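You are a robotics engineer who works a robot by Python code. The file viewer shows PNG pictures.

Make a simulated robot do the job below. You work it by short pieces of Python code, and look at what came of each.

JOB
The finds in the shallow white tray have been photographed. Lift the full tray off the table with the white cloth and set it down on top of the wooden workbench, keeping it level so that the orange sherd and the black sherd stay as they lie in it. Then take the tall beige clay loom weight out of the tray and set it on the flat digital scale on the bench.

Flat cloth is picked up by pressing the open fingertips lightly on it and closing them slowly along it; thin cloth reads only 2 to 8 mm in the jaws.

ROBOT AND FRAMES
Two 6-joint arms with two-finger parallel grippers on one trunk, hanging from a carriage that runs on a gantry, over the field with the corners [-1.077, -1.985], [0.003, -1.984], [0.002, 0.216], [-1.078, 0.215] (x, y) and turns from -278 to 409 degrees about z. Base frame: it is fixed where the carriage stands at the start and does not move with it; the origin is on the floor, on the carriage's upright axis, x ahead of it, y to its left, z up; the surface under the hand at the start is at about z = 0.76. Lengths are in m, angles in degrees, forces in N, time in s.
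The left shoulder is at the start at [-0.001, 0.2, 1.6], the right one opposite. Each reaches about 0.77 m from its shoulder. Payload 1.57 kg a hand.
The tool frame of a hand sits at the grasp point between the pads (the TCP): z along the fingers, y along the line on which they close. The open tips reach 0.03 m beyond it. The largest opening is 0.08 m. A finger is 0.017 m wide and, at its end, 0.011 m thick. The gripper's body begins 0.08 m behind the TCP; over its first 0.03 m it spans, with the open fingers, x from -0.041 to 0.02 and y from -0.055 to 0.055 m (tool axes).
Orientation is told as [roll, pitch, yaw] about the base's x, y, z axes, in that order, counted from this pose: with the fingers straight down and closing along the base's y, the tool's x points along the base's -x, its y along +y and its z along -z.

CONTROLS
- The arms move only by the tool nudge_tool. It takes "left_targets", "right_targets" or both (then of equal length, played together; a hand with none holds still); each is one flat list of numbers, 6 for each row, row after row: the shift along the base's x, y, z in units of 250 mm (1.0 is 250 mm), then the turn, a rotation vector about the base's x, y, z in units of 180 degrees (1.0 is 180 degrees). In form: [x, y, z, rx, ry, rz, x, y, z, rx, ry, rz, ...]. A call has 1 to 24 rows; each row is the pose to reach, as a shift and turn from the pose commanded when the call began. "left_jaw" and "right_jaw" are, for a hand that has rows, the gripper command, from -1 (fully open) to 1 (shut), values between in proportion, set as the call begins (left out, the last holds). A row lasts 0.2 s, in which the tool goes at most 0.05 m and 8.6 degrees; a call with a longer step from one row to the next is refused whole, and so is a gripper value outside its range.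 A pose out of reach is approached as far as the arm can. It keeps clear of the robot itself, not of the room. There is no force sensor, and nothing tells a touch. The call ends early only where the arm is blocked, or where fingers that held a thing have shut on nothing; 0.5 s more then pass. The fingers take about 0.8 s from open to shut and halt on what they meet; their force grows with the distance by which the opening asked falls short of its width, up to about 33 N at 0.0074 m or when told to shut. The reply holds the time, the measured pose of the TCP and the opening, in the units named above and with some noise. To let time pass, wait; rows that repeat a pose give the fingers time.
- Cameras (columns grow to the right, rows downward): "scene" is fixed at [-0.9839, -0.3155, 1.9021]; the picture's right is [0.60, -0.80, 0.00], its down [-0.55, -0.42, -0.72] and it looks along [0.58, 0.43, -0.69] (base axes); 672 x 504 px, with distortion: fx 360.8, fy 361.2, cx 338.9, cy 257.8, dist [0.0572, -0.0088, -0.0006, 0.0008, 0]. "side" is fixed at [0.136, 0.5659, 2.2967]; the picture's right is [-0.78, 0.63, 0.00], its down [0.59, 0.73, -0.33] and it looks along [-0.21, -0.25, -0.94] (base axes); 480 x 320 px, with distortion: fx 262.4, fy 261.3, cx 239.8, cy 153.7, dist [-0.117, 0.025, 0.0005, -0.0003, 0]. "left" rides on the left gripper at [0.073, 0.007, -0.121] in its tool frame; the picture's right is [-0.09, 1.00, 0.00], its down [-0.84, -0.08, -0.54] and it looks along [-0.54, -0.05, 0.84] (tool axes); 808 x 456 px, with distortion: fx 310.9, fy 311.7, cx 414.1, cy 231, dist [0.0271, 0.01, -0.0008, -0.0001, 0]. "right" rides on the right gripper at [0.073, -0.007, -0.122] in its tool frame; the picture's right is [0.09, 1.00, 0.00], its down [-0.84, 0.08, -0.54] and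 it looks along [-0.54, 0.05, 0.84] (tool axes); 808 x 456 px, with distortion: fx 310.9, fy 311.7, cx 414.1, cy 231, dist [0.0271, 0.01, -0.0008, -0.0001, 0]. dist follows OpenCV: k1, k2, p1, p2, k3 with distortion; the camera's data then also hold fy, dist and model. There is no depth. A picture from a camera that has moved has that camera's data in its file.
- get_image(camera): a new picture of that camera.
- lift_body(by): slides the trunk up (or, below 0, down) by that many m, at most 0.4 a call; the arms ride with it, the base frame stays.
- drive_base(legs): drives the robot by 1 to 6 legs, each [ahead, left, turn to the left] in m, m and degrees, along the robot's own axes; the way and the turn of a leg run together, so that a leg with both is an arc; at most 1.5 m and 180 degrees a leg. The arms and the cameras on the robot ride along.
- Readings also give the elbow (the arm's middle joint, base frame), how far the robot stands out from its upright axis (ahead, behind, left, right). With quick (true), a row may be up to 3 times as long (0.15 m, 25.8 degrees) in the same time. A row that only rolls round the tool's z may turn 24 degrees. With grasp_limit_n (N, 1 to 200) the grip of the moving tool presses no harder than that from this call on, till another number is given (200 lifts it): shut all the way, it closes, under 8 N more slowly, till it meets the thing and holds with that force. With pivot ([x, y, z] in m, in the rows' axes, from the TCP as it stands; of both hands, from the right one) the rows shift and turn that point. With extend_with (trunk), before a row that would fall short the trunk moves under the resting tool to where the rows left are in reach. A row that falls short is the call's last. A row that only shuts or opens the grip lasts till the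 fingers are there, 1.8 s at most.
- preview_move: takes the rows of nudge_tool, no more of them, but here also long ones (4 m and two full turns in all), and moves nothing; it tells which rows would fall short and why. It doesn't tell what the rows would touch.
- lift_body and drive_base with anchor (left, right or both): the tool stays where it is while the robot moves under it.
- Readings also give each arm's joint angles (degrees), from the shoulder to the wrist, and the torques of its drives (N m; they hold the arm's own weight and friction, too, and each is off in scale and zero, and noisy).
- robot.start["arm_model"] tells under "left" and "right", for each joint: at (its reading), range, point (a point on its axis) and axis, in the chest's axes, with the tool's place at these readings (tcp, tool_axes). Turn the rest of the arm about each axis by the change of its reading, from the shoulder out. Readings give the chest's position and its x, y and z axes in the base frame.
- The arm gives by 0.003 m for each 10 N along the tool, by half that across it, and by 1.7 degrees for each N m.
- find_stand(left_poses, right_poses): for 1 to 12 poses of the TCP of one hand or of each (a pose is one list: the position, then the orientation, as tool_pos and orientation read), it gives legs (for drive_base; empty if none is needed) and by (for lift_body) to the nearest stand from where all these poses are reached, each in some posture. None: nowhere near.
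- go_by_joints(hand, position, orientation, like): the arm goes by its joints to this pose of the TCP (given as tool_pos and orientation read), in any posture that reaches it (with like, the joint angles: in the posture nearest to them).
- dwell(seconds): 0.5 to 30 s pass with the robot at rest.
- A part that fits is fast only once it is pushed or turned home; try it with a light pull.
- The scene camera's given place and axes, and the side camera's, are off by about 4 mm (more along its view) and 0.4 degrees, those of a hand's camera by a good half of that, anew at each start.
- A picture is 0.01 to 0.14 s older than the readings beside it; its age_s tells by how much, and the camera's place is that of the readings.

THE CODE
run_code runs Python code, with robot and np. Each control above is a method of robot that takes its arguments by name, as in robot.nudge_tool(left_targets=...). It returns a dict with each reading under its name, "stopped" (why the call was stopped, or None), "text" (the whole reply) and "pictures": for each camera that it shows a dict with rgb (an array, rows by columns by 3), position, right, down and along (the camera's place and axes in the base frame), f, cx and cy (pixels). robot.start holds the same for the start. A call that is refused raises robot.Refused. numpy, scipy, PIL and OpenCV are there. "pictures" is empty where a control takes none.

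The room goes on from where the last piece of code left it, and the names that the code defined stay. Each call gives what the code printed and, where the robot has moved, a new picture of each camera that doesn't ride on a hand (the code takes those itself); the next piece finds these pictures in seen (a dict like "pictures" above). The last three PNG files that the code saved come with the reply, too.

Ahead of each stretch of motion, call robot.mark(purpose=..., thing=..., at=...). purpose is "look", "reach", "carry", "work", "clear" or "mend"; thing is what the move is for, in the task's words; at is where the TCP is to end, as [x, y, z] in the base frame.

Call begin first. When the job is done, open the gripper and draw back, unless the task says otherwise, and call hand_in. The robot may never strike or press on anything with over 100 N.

Request:
begin()

```text
The code runs in /workdir/runs/start0.
t: 0.0
left_tool_pos: [0.3206, 0.1994, 1.0006]
left_orientation: [-0.1, -28.6, 0.0]
left_width: 0.08
left_joint angles: [0.0, -6.9, 0.0, 80.7, 0.0, -45.2, 0.0]
left_joint torques: [0.36, 3.94, 0.0, 5.0, 0.03, 0.41, 0.01]
left_elbow: [-0.0047, 0.2014, 1.2958]
right_tool_pos: [0.3364, 0.0025, 1.0009]
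right_orientation: [0.0, 0.1, 0.0]
right_width: 0.0801
right_joint angles: [-30.9, 40.3, 0.0, 13.7, 0.0, -54.0, 30.9]
right_joint torques: [0.06, 13.13, 0.14, 2.63, 0.07, 0.05, -0.04]
right_elbow: [0.1904, -0.0853, 1.3929]
trunk travel left (down, up): [-0.599, 0.037]
robot x, y, heading: [-0.0005, 0.0029, 0.2]
stands out: [0.387, 0.094, 0.263, 0.286]
chest position: [-0.001, -0.0001, 1.5993]
chest axes: [[1.0, 0.0, 0.0], [0.0, 1.0, 0.0], [0.0, 0.0, 1.0]]
at 0 s; pictures: scene, side
```

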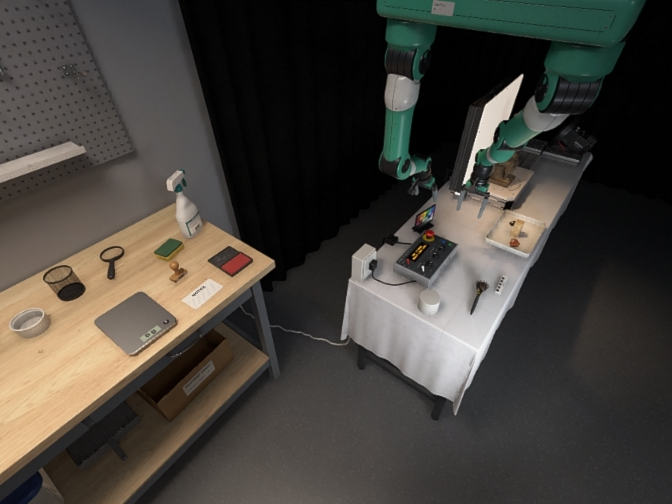

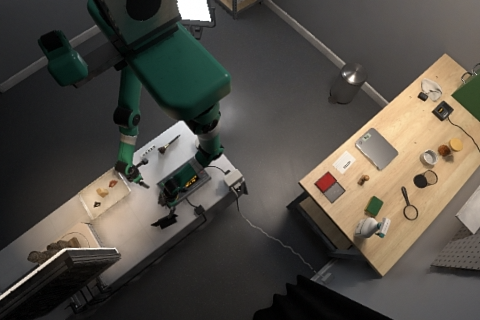

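```python
import cv2, json
from PIL import Image
print(robot.start.keys())
print(robot.start['arm_model'])
P={}
for c in ['scene','side','left','right']:
    r=robot.get_image(camera=c)
    P[c]=r['pictures'][c]
    print(c,{k:v for k,v in P[c].items() if k!='rgb'})
def save(img,name,box=None,s=1):
    im=Image.fromarray(np.asarray(img).astype(np.uint8))
    if box: im=im.crop(box)
    if s!=1: im=im.resize((int(im.width*s),int(im.height*s)),Image.LANCZOS)
    im.save(name)
save(P['left']['rgb'],'l.png',s=1.5)
save(P['right']['rgb'],'r.png',s=1.5)
save(P['scene']['rgb'],'s.png',(440,150,600,310),6)
```

```text
dict_keys(['stopped', 'text', 't', 'left_tool_pos', 'left_orientation', 'left_width', 'left_joint angles', 'left_joint torques', 'left_elbow', 'right_tool_pos', 'right_orientation', 'right_width', 'right_joint angles', 'right_joint torques', 'right_elbow', 'trunk travel left (down, up)', 'robot x, y, heading', 'stands out', 'chest position', 'chest axes', 'pictures', 'arm_model'])
{'left': {'at': [0.0, -6.85, 0.0, 80.7, 0.0, -45.2, 0.0], 'range': [[-107.0, 107.0], [-66.0, 124.0], [0.0, 0.0], [2.0, 147.0], [-164.0, 164.0], [-55.0, 115.0], [-172.0, 172.0]], 'point': [[0.0, 0.1996, 0.0952], [0.0, 0.1996, 0.0], [-0.0108, 0.1996, -0.0902], [-0.0029, 0.1996, -0.3047], [0.06, 0.1996, -0.3577], [0.2136, 0.1996, -0.4022], [0.2471, 0.1996, -0.4636]], 'axis': [[0.0, 0.0, 1.0], [-0.0001, -1.0, 0.0], [0.0, 0.0, 0.0], [-0.0001, -1.0, 0.0], [-0.9605, 0.0, 0.2781], [-0.0001, -1.0, -0.0001], [-0.4794, 0.0, 0.8776]], 'slides': [False, False, False, False, False, False, False], 'tcp': [0.3215, 0.1996, -0.5997], 'tool_axes': [[-0.8776, 0.0001, -0.4794], [0.0, 1.0, 0.0001], [0.4794, 0.0, -0.8776]]}, 'right': {'at': [-30.93, 40.29, 0.0, 13.74, -0.01, -54.01, 30.94], 'range': [[-107.0,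 107.0], [-66.0, 124.0], [0.0, 0.0], [2.0, 147.0], [-164.0, 164.0], [-55.0, 115.0], [-172.0, 172.0]], 'point': [[0.0, -0.1996, 0.0952], [0.0, -0.1996, 0.0], [0.0504, -0.1694, -0.0693], [0.1899, -0.0858, -0.2094], [0.2253, -0.0646, -0.2806], [0.3363, 0.002, -0.3745], [0.3363, 0.002, -0.4445]], 'axis': [[0.0, 0.0, -1.0], [0.5141, -0.8578, 0.0], [0.0, 0.0, 0.0], [0.5141, -0.8578, 0.0], [0.6943, 0.4161, -0.5872], [0.5141, -0.8577, 0.0001], [0.0004, 0.0002, -1.0]], 'slides': [False, False, False, False, False, False, False], 'tcp': [0.3364, 0.002, -0.5995], 'tool_axes': [[-1.0, 0.0, -0.0004], [0.0, 1.0, 0.0002], [0.0004, 0.0002, -1.0]]}}
scene {'position': array([-0.9839, -0.3155,  1.9021]), 'right': array([ 0.6023, -0.7982,  0.    ]), 'down': array([-0.5522, -0.4167, -0.7221]), 'along': array([ 0.5764,  0.435 , -0.6918]), 'f': 360.8, 'cx': 338.9, 'cy': 257.8, 'fy': 361.2, 'dist': array([ 0.0572, -0.0088, -0.0006,  0.0008,  0.    ]), 'model': 'radial', 'age_s': 0.116}
side {'position': array([0.136 , 0.5659, 2.2967]), 'right': array([-0.7773,  0.6291,  0.    ]), 'down': array([ 0.5945,  0.7345, -0.3272]), 'along': array([-0.2059, -0.2544, -0.9449]), 'f': 262.4, 'cx': 239.8, 'cy': 153.7, 'fy': 261.3, 'dist': array([-0.117 ,  0.025 ,  0.0005, -0.0003,  0.    ]), 'model': 'radial', 'age_s': 0.106}
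left {'position': array([0.1988, 0.2071, 1.0705]), 'right': array([0.0801, 0.9957, 0.0447]), 'down': array([ 0.4747, -0.0776,  0.8767]), 'along': array([ 0.8764, -0.0489, -0.479 ]), 'f': 310.9, 'cx': 414.1, 'cy': 231.0, 'fy': 311.7, 'dist': array([ 0.0271,  0.01  , -0.0008, -0.0001,  0.    ]), 'model': 'radial', 'age_s': 0.124}
right {'position': array([ 0.264 , -0.0045,  1.1212]), 'right': array([-9.380e-02,  9.955e-01, -7.000e-04]), 'down': array([0.8356, 0.0791, 0.5437]), 'along': array([ 0.5413,  0.0505, -0.8393]), 'f': 310.9, 'cx': 414.1, 'cy': 231.0, 'fy': 311.7, 'dist': array([ 0.0271,  0.01  , -0.0008, -0.0001,  0.    ]), 'model': 'radial', 'age_s': 0.112}
at 0 s; pictures: l.png, r.png, s.png
```

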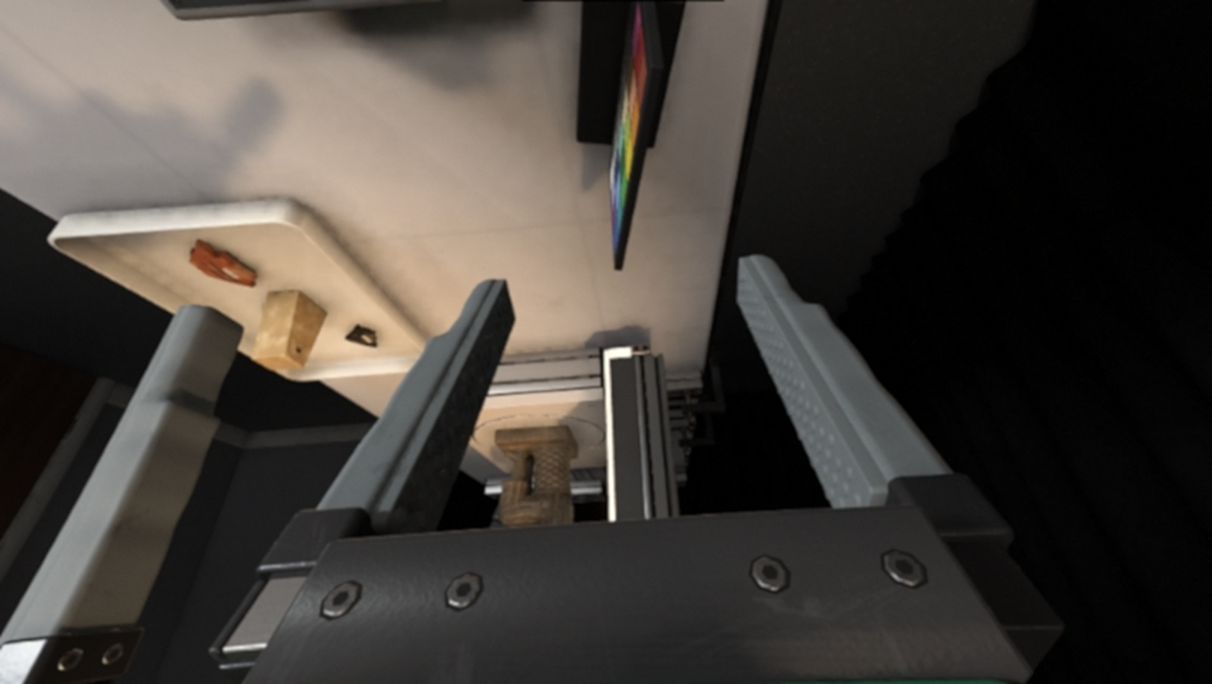

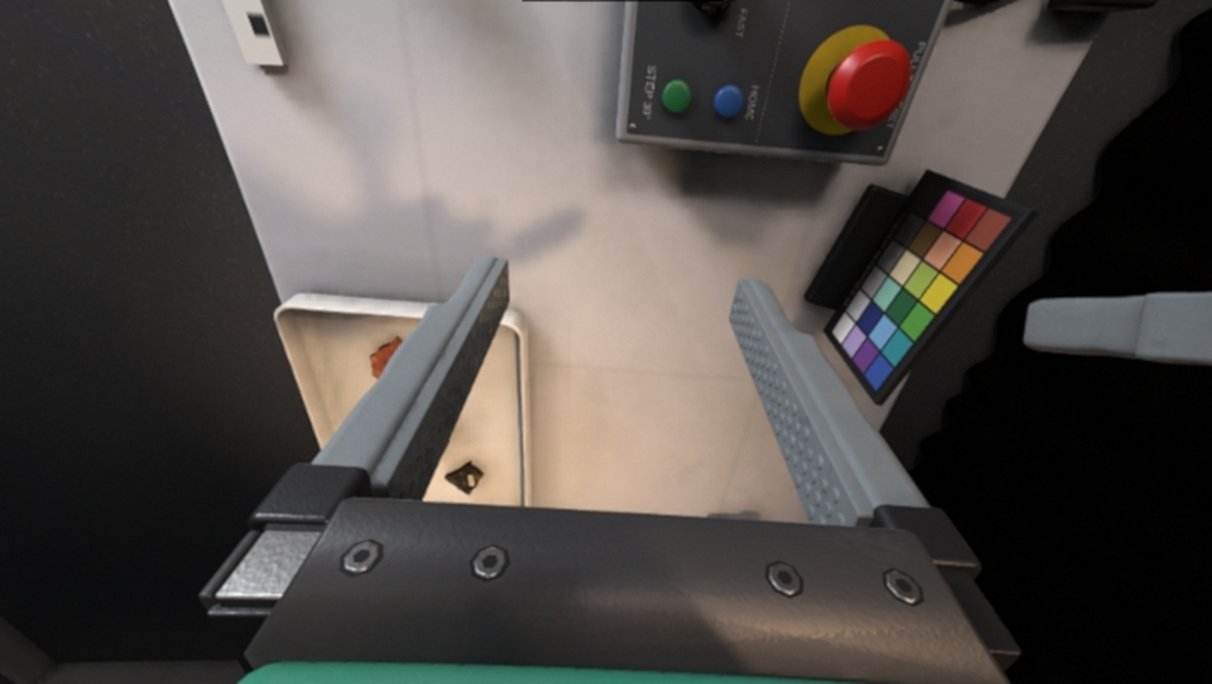

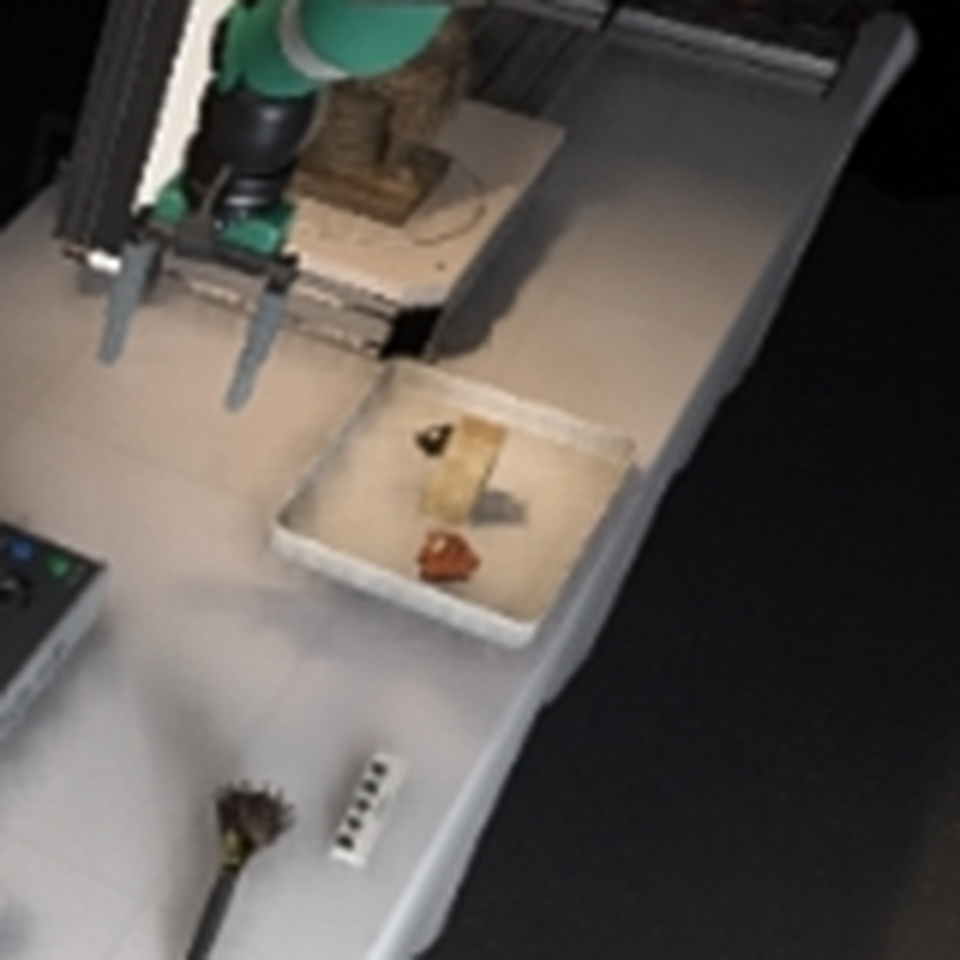

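```python
def K(p): return np.array([[p['f'],0,p['cx']],[0,p['fy'],p['cy']],[0,0,1.]])
def Rm(p): return np.array([p['right'],p['down'],p['along']])
def ray(p,uv):
    n=cv2.undistortPoints(np.array([[uv]],float),K(p),np.array(p['dist'],float))[0,0]
    d=Rm(p).T@np.array([n[0],n[1],1.]); return d/np.linalg.norm(d)
def onz(p,uv,z):
    d=ray(p,uv); o=np.array(p['position']); return o+d*(z-o[2])/d[2]
def proj(p,X):
    X=np.atleast_2d(np.array(X,float)); c=(X-p['position'])@Rm(p).T
    x=c[:,0]/c[:,2]; y=c[:,1]/c[:,2]; k1,k2,p1,p2,k3=p['dist']; r2=x*x+y*y
    f=1+k1*r2+k2*r2*r2+k3*r2**3
    u=x*f+2*p1*x*y+p2*(r2+2*x*x); v=y*f+p1*(r2+2*y*y)+2*p2*x*y
    o=np.stack([u*p['f']+p['cx'],v*p['fy']+p['cy']],1); o[c[:,2]<=0]=-1e4
    return o
def tri(*obs):
    A=np.zeros((3,3));b=np.zeros(3)
    for p,uv in obs:
        d=ray(p,uv);M=np.eye(3)-np.outer(d,d);A+=M;b+=M@p['position']
    X=np.linalg.solve(A,b)
    return X,[float(np.linalg.norm(proj(p,X)[0]-uv).round(1)) for p,uv in obs]
def top(p,z,x0,x1,y0,y1,res,grid=0.1):
    # picture: x to the right, y up
    xs=np.arange(x0,x1,res); ys=np.arange(y1,y0,-res)
    X,Y=np.meshgrid(xs,ys); uv=proj(p,np.stack([X.ravel(),Y.ravel(),np.full(X.size,z)],1)).astype(np.float32)
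    im=cv2.remap(np.ascontiguousarray(p['rgb']).astype(np.uint8),uv[:,0].reshape(X.shape),uv[:,1].reshape(X.shape),cv2.INTER_CUBIC)
    if grid:
        ov=im.copy()
        for gx in np.arange(np.ceil(x0/grid)*grid,x1,grid):
            c=int(round((gx-x0)/res)); cv2.line(ov,(c,0),(c,im.shape[0]),(0,255,255),1); cv2.putText(im,'%.2f'%gx,(c+2,12),0,0.4,(0,255,0),1);cv2.putText(ov,'%.2f'%gx,(c+2,12),0,0.4,(0,255,0),1)
        for gy in np.arange(np.ceil(y0/grid)*grid,y1,grid):
            r=int(round((y1-gy)/res)); cv2.line(ov,(0,r),(im.shape[1],r),(0,255,255),1); cv2.putText(im,'%.2f'%gy,(2,r-2),0,0.4,(0,255,0),1);cv2.putText(ov,'%.2f'%gy,(2,r-2),0,0.4,(0,255,0),1)
        im=cv2.addWeighted(im,0.7,ov,0.3,0)
    return im
np.set_printoptions(precision=4,suppress=True)
save(P['side']['rgb'],'a.png',(280,40,480,290),5)
save(P['scene']['rgb'],'b.png',(0,140,300,440),4)
save(P['side']['rgb'],'c.png',(0,100,260,320),5)
```

```text
at 0 s; pictures: a.png, b.png, c.png
```

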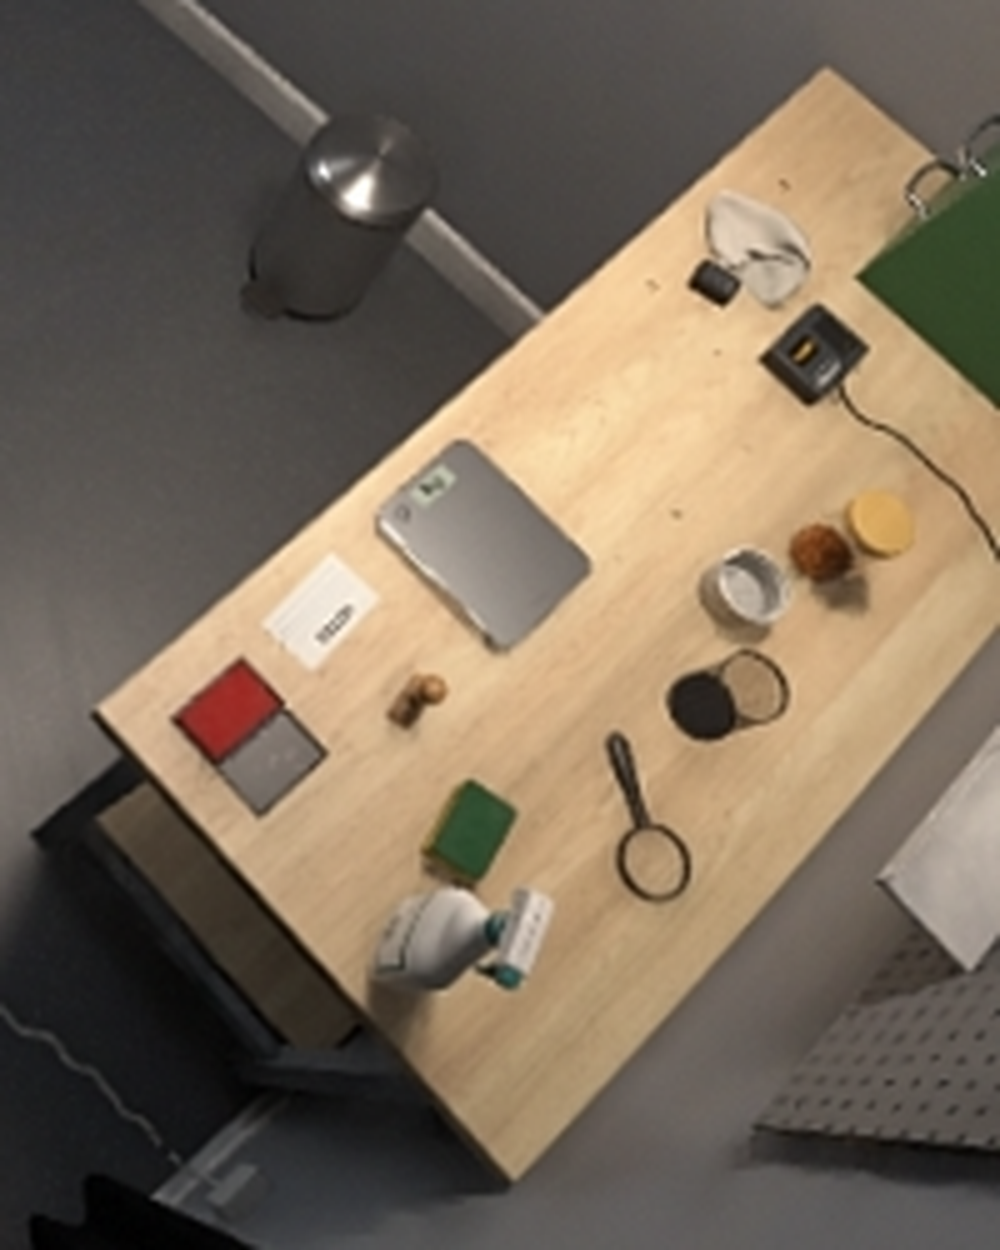

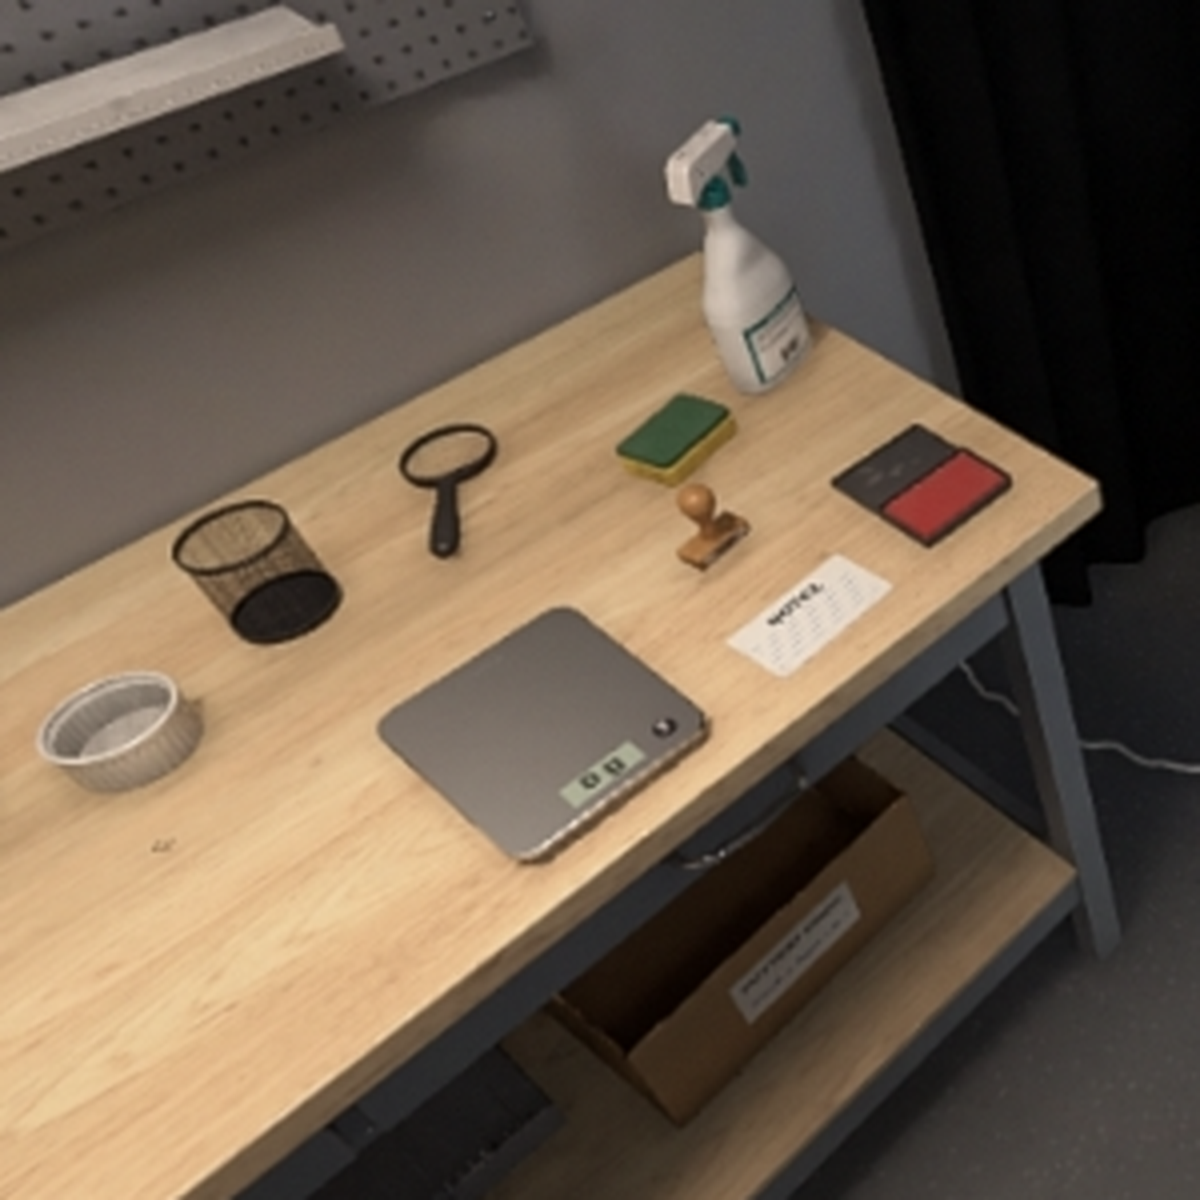

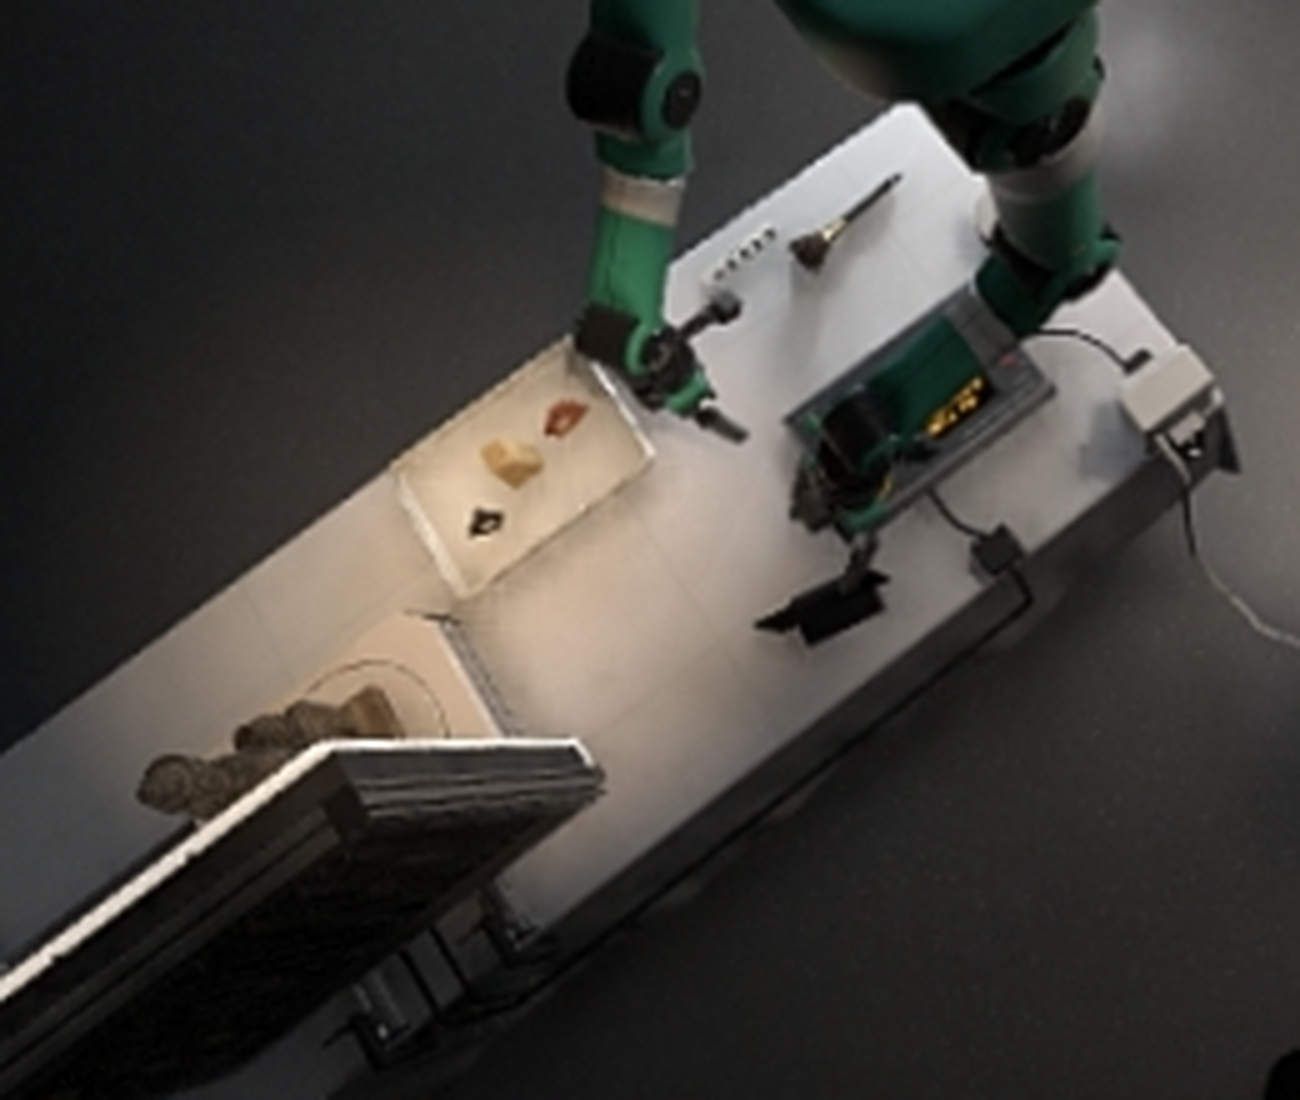

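```python
sc,sd,L,R=P['scene'],P['side'],P['left'],P['right']
def pa(x,y): return (280+x/5-0.5,40+y/5-0.5)
def pb(x,y): return (x/4-0.5,140+y/4-0.5)
for n,a,b in [('corner',(95,712),(1098,483)),('far corner',(513,1182),(698,253)),('card1',(333,551),(783,676)),('card2',(263,624),(891,585)),('card3',(312,669),(838,554)),('card4',(378,598),(726,642)),('knot',(676,513),(163,845)),('scale btn',(402,514),(665,727)),('disp',(432,486),(603,774)),('mag',(653,861),(448,454))]:
    print(n,tri((sd,pa(*a)),(sc,pb(*b))))
def ps(x,y): return (440+x/6-.5,150+y/6-.5)
def pc(x,y): return (x/5-.5,100+y/5-.5)
def ph(x,y): return (x/1.5-.5,y/1.5-.5)
print('black',tri((sc,ps(434,438)),(sd,pc(486,523)),(L,ph(362,336)),(R,ph(465,478))))
print('orange',tri((sc,ps(447,556)),(sd,pc(565,418)),(L,ph(222,263))))
print('near left corner',tri((sc,ps(275,524)),(sd,pc(655,456)),(L,ph(292,218)),(R,ph(522,329))))
print('near right corner',tri((sc,ps(528,630)),(L,ph(51,240)),(R,ph(279,311))))
print('far left corner',tri((sc,ps(395,360)),(sd,pc(462,600))))
print('far right corner',tri((sc,ps(636,443)),(sd,pc(393,467))))
save(top(sd,0.79,0.2,0.9,-0.4,0.3,0.0007),'a.png')
save(top(sc,0.79,0.2,0.9,-0.4,0.3,0.0007),'b.png')
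save(np.hstack([top(L,0.79,0.3,0.8,-0.35,0.15,0.0007),top(R,0.79,0.3,0.8,-0.35,0.15,0.0007)]),'c.png')
```

```text
corner (array([-0.3145,  0.5174,  0.8962]), [0.4, 0.6])
far corner (array([-0.3169,  1.1634,  0.8977]), [0.1, 0.1])
card1 (array([-0.656 ,  0.5559,  0.9066]), [0.3, 0.6])
card2 (array([-0.5302,  0.5659,  0.9043]), [0.2, 0.3])
card3 (array([-0.5349,  0.6376,  0.9043]), [0.5, 0.7])
card4 (array([-0.6596,  0.6302,  0.9016]), [0.1, 0.1])
knot (array([-1.0339,  0.796 ,  0.9038]), [0.0, 0.0])
scale btn (array([-0.7492,  0.5775,  0.9179]), [0.1, 0.2])
disp (array([-0.805 ,  0.5766,  0.9176]), [0.1, 0.2])
mag (array([-0.6778,  1.0403,  0.9115]), [0.0, 0.0])
black (array([ 0.6723, -0.1366,  0.7711]), [0.8, 0.4, 1.4, 0.8])
orange (array([ 0.5306, -0.1904,  0.7673]), [1.8, 0.8, 2.2])
near left corner (array([ 0.4652, -0.0713,  0.7863]), [2.3, 1.4, 3.1, 3.9])
near right corner (array([ 0.4748, -0.2689,  0.7799]), [0.3, 3.0, 2.7])
far left corner (array([ 0.7394, -0.0739,  0.7838]), [1.4, 1.1])
far right corner (array([ 0.7289, -0.2655,  0.7905]), [1.6, 1.1])
at 0 s; pictures: a.png, b.png, c.png
```

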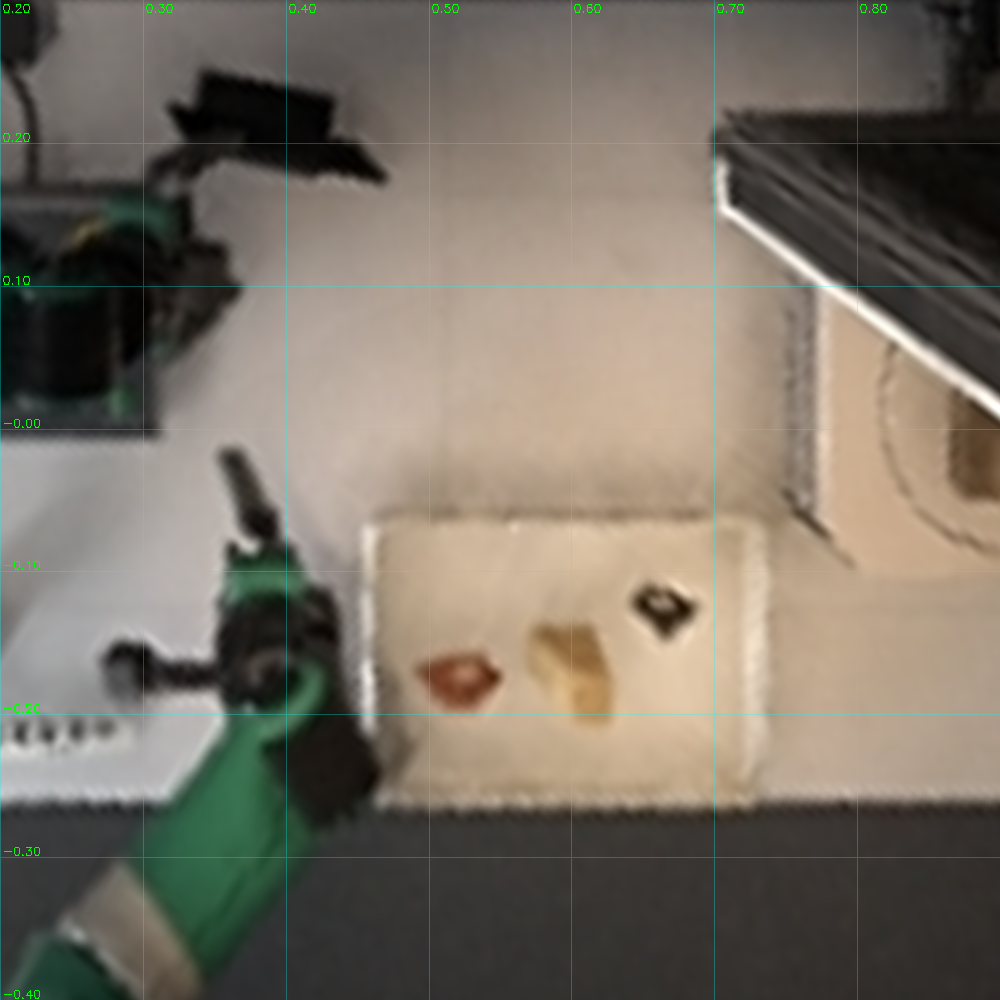

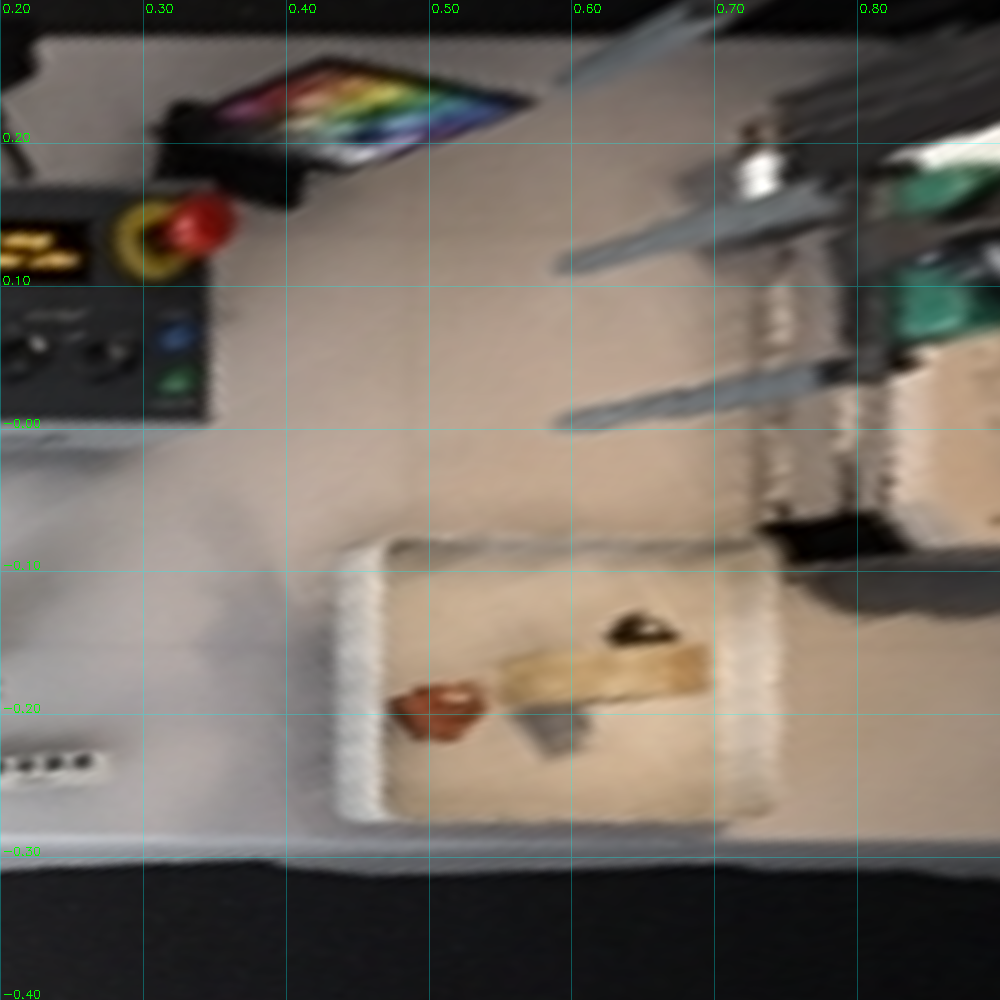

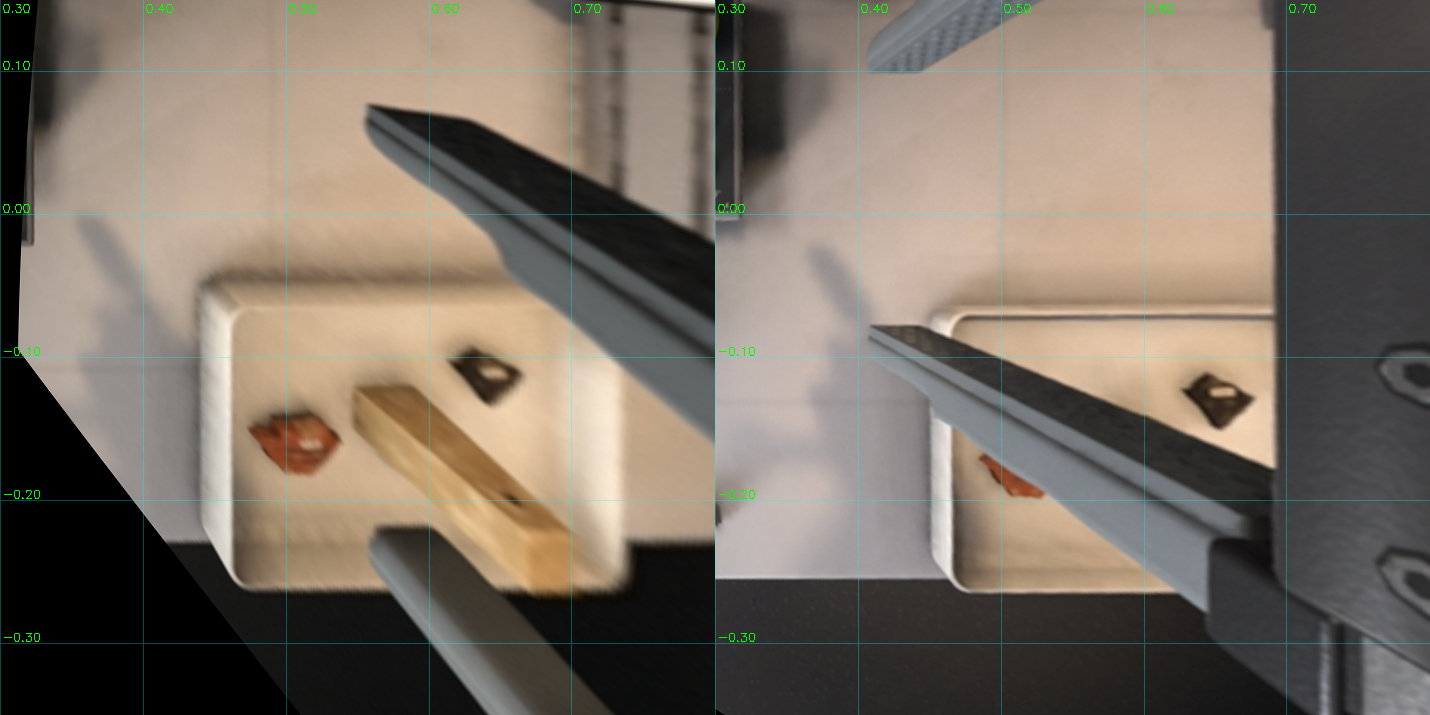

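```python
from scipy.spatial.transform import Rotation as Ro
from scipy.optimize import least_squares
AM=robot.start['arm_model']
R0=np.diag([-1.,1,-1])
def Rtool(o): return Ro.from_euler('xyz',o,degrees=True).as_matrix()@R0
def fk(h,q):
    m=AM[h]; Rr=np.eye(3); t=np.zeros(3); pts=[]
    for i in range(7):
        a=np.array(m['axis'][i]); p=np.array(m['point'][i]); pts.append(Rr@p+t)
        if np.linalg.norm(a)<.5: continue
        Ri=Ro.from_rotvec(a/np.linalg.norm(a)*np.radians(q[i]-m['at'][i])).as_matrix()
        t=t+Rr@(p-Ri@p); Rr=Rr@Ri
    return Rr@np.array(m['tcp'])+t, Rr@np.array(m['tool_axes']).T, pts
def ik(h,p,Rt,q0=None):
    m=AM[h]; idx=[0,1,3,4,5,6]; rg=np.array(m['range'])[idx]
    q0=np.array([0,40,0,35,0,-35,0.]) if q0 is None else np.array(q0,float)
    def f(x):
        q=np.zeros(7);q[idx]=x;a,b,_=fk(h,q)
        return np.r_[(a-p)*1000,np.degrees(Ro.from_matrix(b@Rt.T).as_rotvec())*3]
    s=least_squares(f,np.clip(q0[idx],rg[:,0]+.1,rg[:,1]-.1),bounds=(rg[:,0],rg[:,1]))
    q=np.zeros(7);q[idx]=s.x
    return q.round(1),round(float(np.linalg.norm(s.fun)),1)
for pit in (36,40,44):
    for dz in (-0.38,-0.40,-0.42,-0.44,-0.46,-0.48):
        print(pit,dz,ik('left',np.array([0.588,0.1,dz]),Rtool([0,-pit,0])))
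print(robot.find_stand(left_poses=[[0.588,-0.065,0.797,0,-40,0]],right_poses=[[0.588,-0.265,0.797,0,-40,0]]))
print(robot.find_stand(left_poses=[[-1.18,0.68,0.94,0,-40,90]],right_poses=[[-0.98,0.68,0.94,0,-40,90]]))
save(top(sd,0.903,-1.8,-0.2,0.3,1.3,0.0013),'a.png')
save(top(sc,0.903,-1.4,-0.2,0.3,1.3,0.0012),'b.png')
save(sc['rgb'],'c.png',(340,0,672,260),4)
```

```text
36 -0.38 (array([-12.3,  43.7,   0. ,  49.4,  -9. , -55. ,  14.8]), 19.5)
36 -0.4 (array([-12.3,  43.5,   0. ,  47.7,  -8.9, -55. ,  15. ]), 8.0)
36 -0.42 (array([-12.3,  43.5,   0. ,  44.7,  -9. , -53.1,  15.5]), 0.0)
36 -0.44 (array([-12.3,  45.5,   0. ,  35.6, -10. , -46.2,  17. ]), 0.0)
36 -0.46 (array([-12.3,  52.9,   0. ,  14.4, -13.4, -32.5,  21.4]), 0.7)
36 -0.48 (array([-12.1,  50.6,   0. ,  14.4, -13.9, -28.9,  21.9]), 10.2)
40 -0.38 (array([-12.6,  38.7,   0. ,  58.1,  -9.9, -55. ,  15. ]), 12.5)
40 -0.4 (array([-12.7,  39.2,   0. ,  55.1,  -9.9, -55. ,  15.4]), 1.7)
40 -0.42 (array([-12.7,  39.9,   0. ,  49.4, -10.5, -50.4,  16.5]), 0.0)
40 -0.44 (array([-12.7,  41.4,   0. ,  41.5, -11.7, -44.1,  18.2]), 0.0)
40 -0.46 (array([-12.7,  44.9,   0. ,  29.1, -14. , -35.5,  21.3]), 0.0)
40 -0.48 (array([-12.5,  49.3,   0. ,  14.4, -18.5, -24.9,  26.5]), 6.1)
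44 -0.38 (array([-13. ,  35.9,   0. ,  62.9, -10.9, -55. ,  15.6]), 4.1)
44 -0.4 (array([-13. ,  36.2,   0. ,  58.6, -11.4, -52.1,  16.5]), 0.0)
44 -0.42 (array([-13. ,  36.8,   0. ,  52.6, -12.4, -46.9,  17.9]), 0.0)
44 -0.44 (array([-13. ,  38.2,   0. ,  45.1, -13.8, -40.9,  20. ]), 0.0)
44 -0.46 (array([-13. ,  41. ,   0. ,  34.5, -16.5, -33.3,  23.4]), 0.0)
44 -0.48 (array([-12.9,  47.9,   0. ,  14.4, -25.5, -20.7,  33.3]), 3.1)
{'stopped': None, 'text': 'legs: [[0.0001, -0.1502, 0.0]]\nby: -0.4', 'legs': [[0.0001, -0.1502, 0.0]], 'by': -0.4, 'pictures': {}}
{'stopped': None, 'text': 'legs: [[-1.05, 0.15, 0.0], [0.0, 0.0, 90.0]]\nby: -0.2', 'legs': [[-1.05, 0.15, 0.0], [0.0, 0.0, 90.0]], 'by': -0.2, 'pictures': {}}
at 0 s; pictures: scene, side, a.png, b.png, c.png
```

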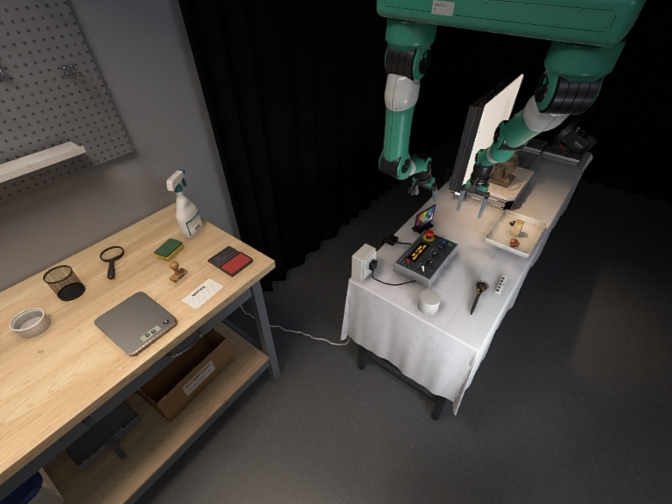

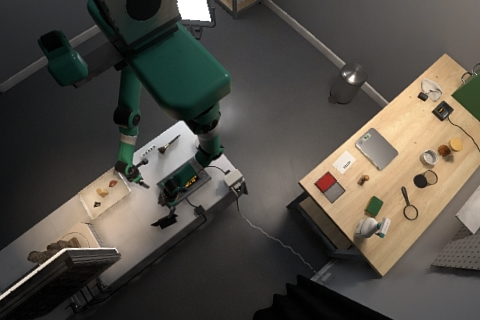

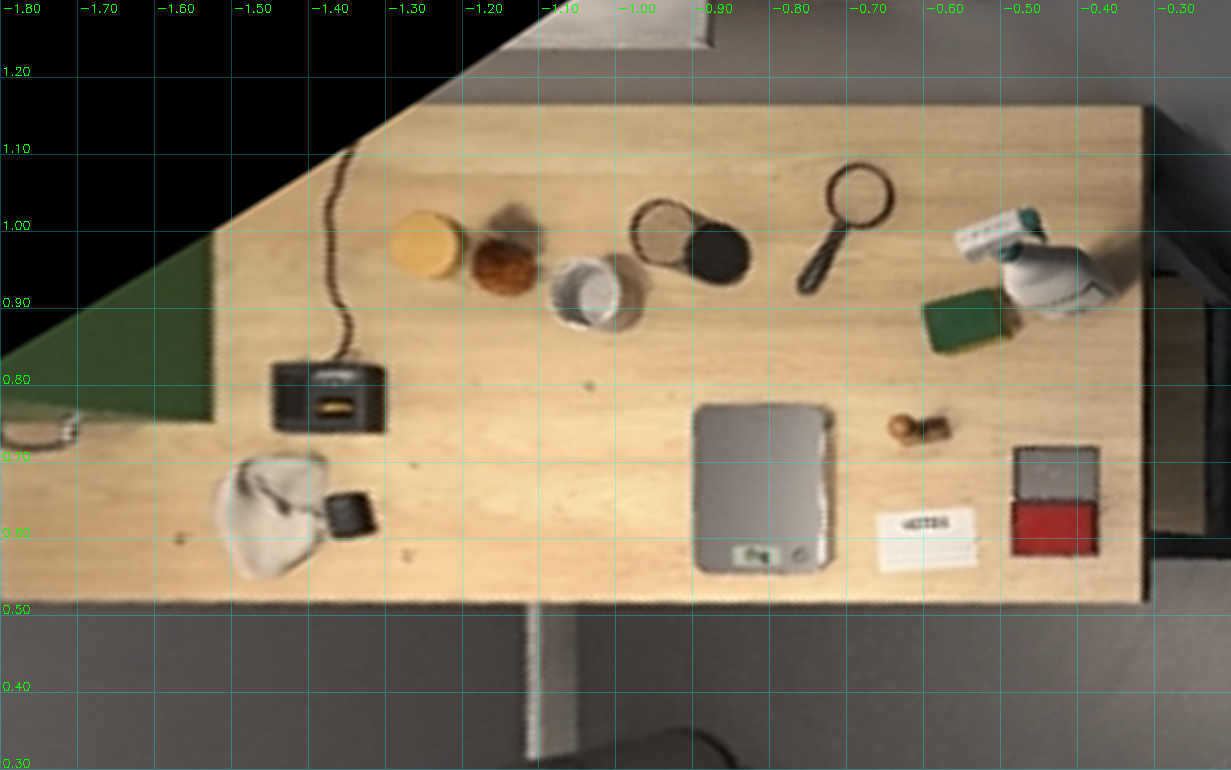

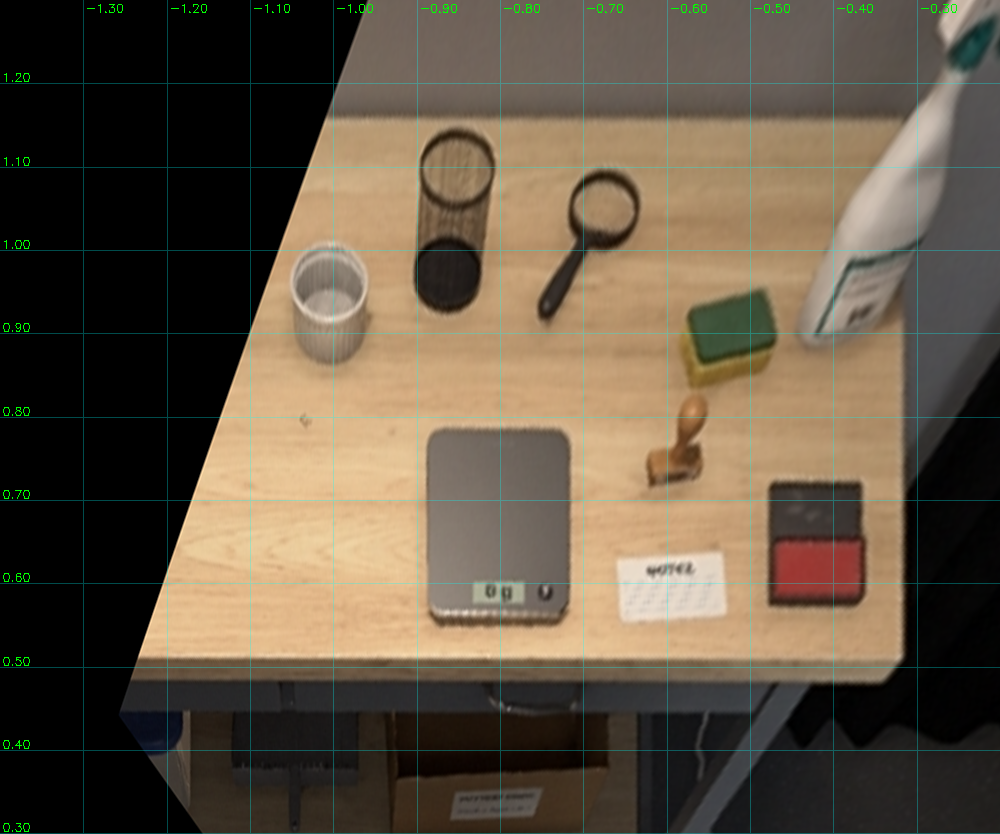

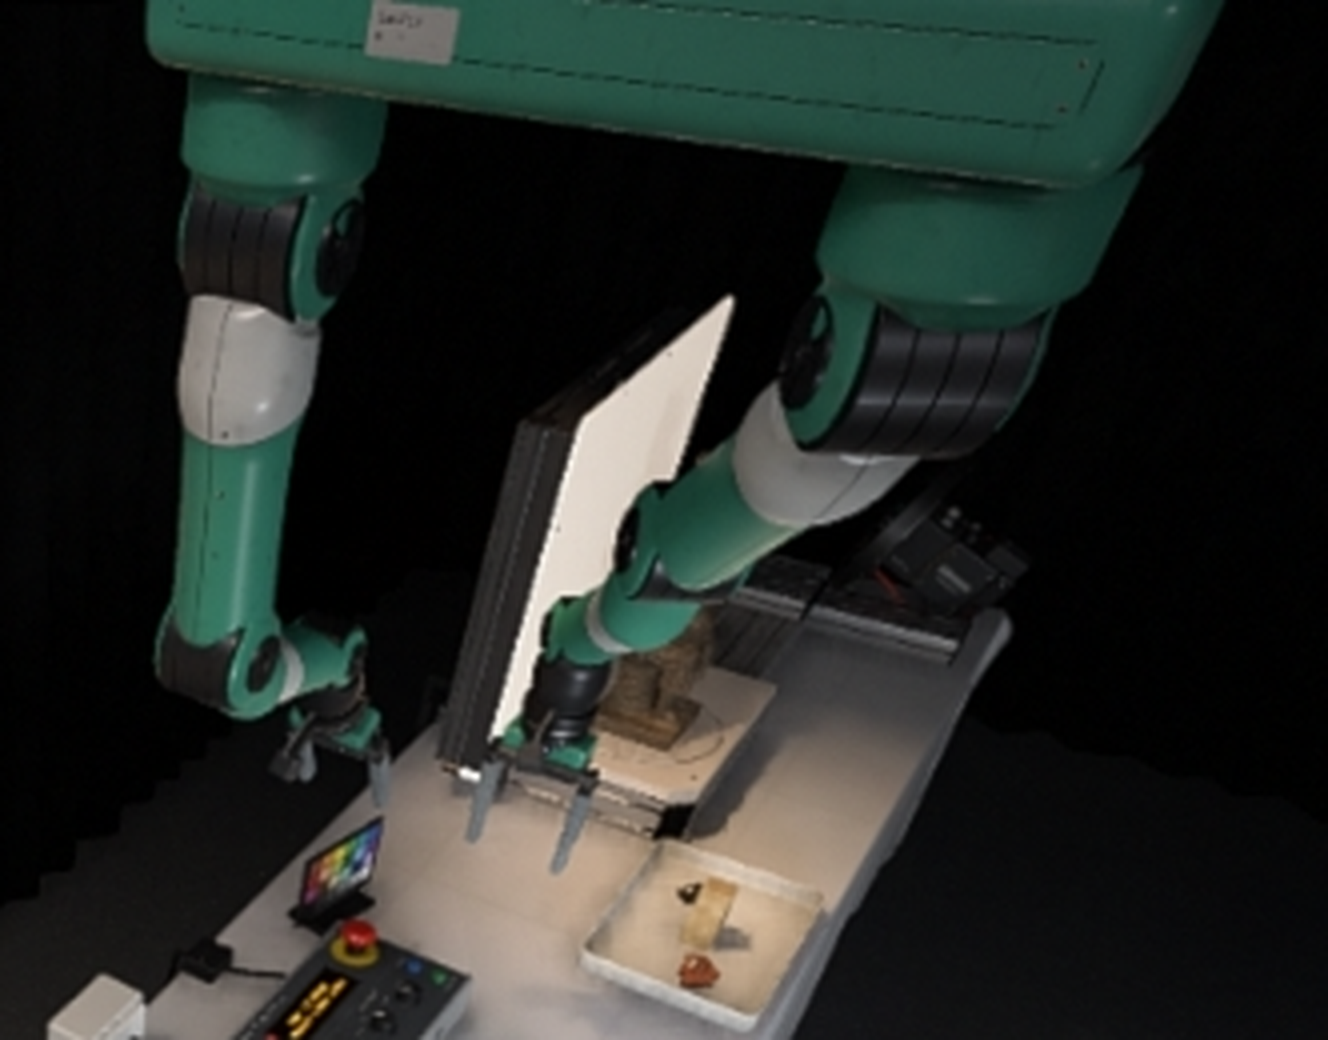

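```python
def show(r):
    print({k:r[k] for k in r if k not in ('text','pictures','arm_model') and 'elbow' not in k})
def state(n=4):
    rs=[robot.get_image(camera='side') for _ in range(n)]
    return rs[-1]
def smooth(n):
    s=np.arange(1,n+1)/n
    return s*s*(3-2*s)
def rows_to(r,h,pos,ori,n,bulge=None):
    p0=np.array(r[h+'_tool_pos']); rv=np.zeros(3) if ori is None else Ro.from_matrix(Rtool(ori)@Rtool(r[h+'_orientation']).T).as_rotvec()
    out=[]
    for s in smooth(n):
        d=(np.array(pos)-p0)*s
        if bulge is not None: d=d+np.array(bulge)*4*s*(1-s)
        out+=list(d/0.25)+list(rv*s/np.pi)
    return [float(v) for v in out]
robot.mark(purpose='reach',thing='shallow white tray',at=[0.588,-0.265,0.797])
r=robot.drive_base(legs=[[0,-0.165,0]])
print(r['text'])
lt=rows_to(r,'left',[0.585,-0.066,1.18],[0,-42,0],14)
rt=rows_to(r,'right',[0.585,-0.263,1.18],[0,-42,0],14)
print(robot.preview_move(left_targets=lt,right_targets=rt)['text'])
P1={c:robot.get_image(camera=c)['pictures'][c] for c in ['left','right']}
save(P1['left']['rgb'],'l.png',s=1.5);save(P1['right']['rgb'],'r.png',s=1.5)
save(np.hstack([top(P1['left'],0.79,0.4,0.8,-0.35,0.05,0.0005),top(P1['right'],0.79,0.4,0.8,-0.35,0.05,0.0005)]),'c.png')
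```

```text
t: 1.6
left_tool_pos: [0.321, 0.0358, 0.9999]
left_orientation: [-0.1, -28.6, 0.0]
left_width: 0.08
left_joint angles: [0.0, -6.8, 0.0, 80.7, 0.0, -45.2, 0.0]
left_joint torques: [0.39, 3.9, -0.01, 4.89, 0.04, 0.41, 0.03]
left_elbow: [-0.0036, 0.0357, 1.295]
right_tool_pos: [0.3354, -0.1609, 0.9998]
right_orientation: [0.0, 0.1, 0.0]
right_width: 0.0801
right_joint angles: [-30.9, 40.3, 0.0, 13.8, 0.0, -54.0, 30.9]
right_joint torques: [-0.34, 13.78, 0.28, 2.59, 0.04, 0.05, 0.02]
right_elbow: [0.1901, -0.2494, 1.3907]
trunk travel left (down, up): [-0.599, 0.037]
robot x, y, heading: [0.0017, -0.1618, 0.2]
stands out: [0.387, 0.094, 0.263, 0.286]
chest position: [-0.0006, -0.1624, 1.5994]
chest axes: [[1.0, 0.0, 0.0], [0.0, 1.0, 0.0], [0.0, 0.0, 1.0]]
right hand would fall short: row 3, 4, 5, 6, 7, 8, 9, 10, 11, 12, 13, 14 (row 3: joint 3 at its end (1 is at the shoulder); short by 0.021 m and 3.0 degrees; another posture of the arm reaches the last pose; with extend_with the robot looks for a place from which the rows are in reach)
at 2 s; pictures: scene, side, l.png, r.png, c.png
```

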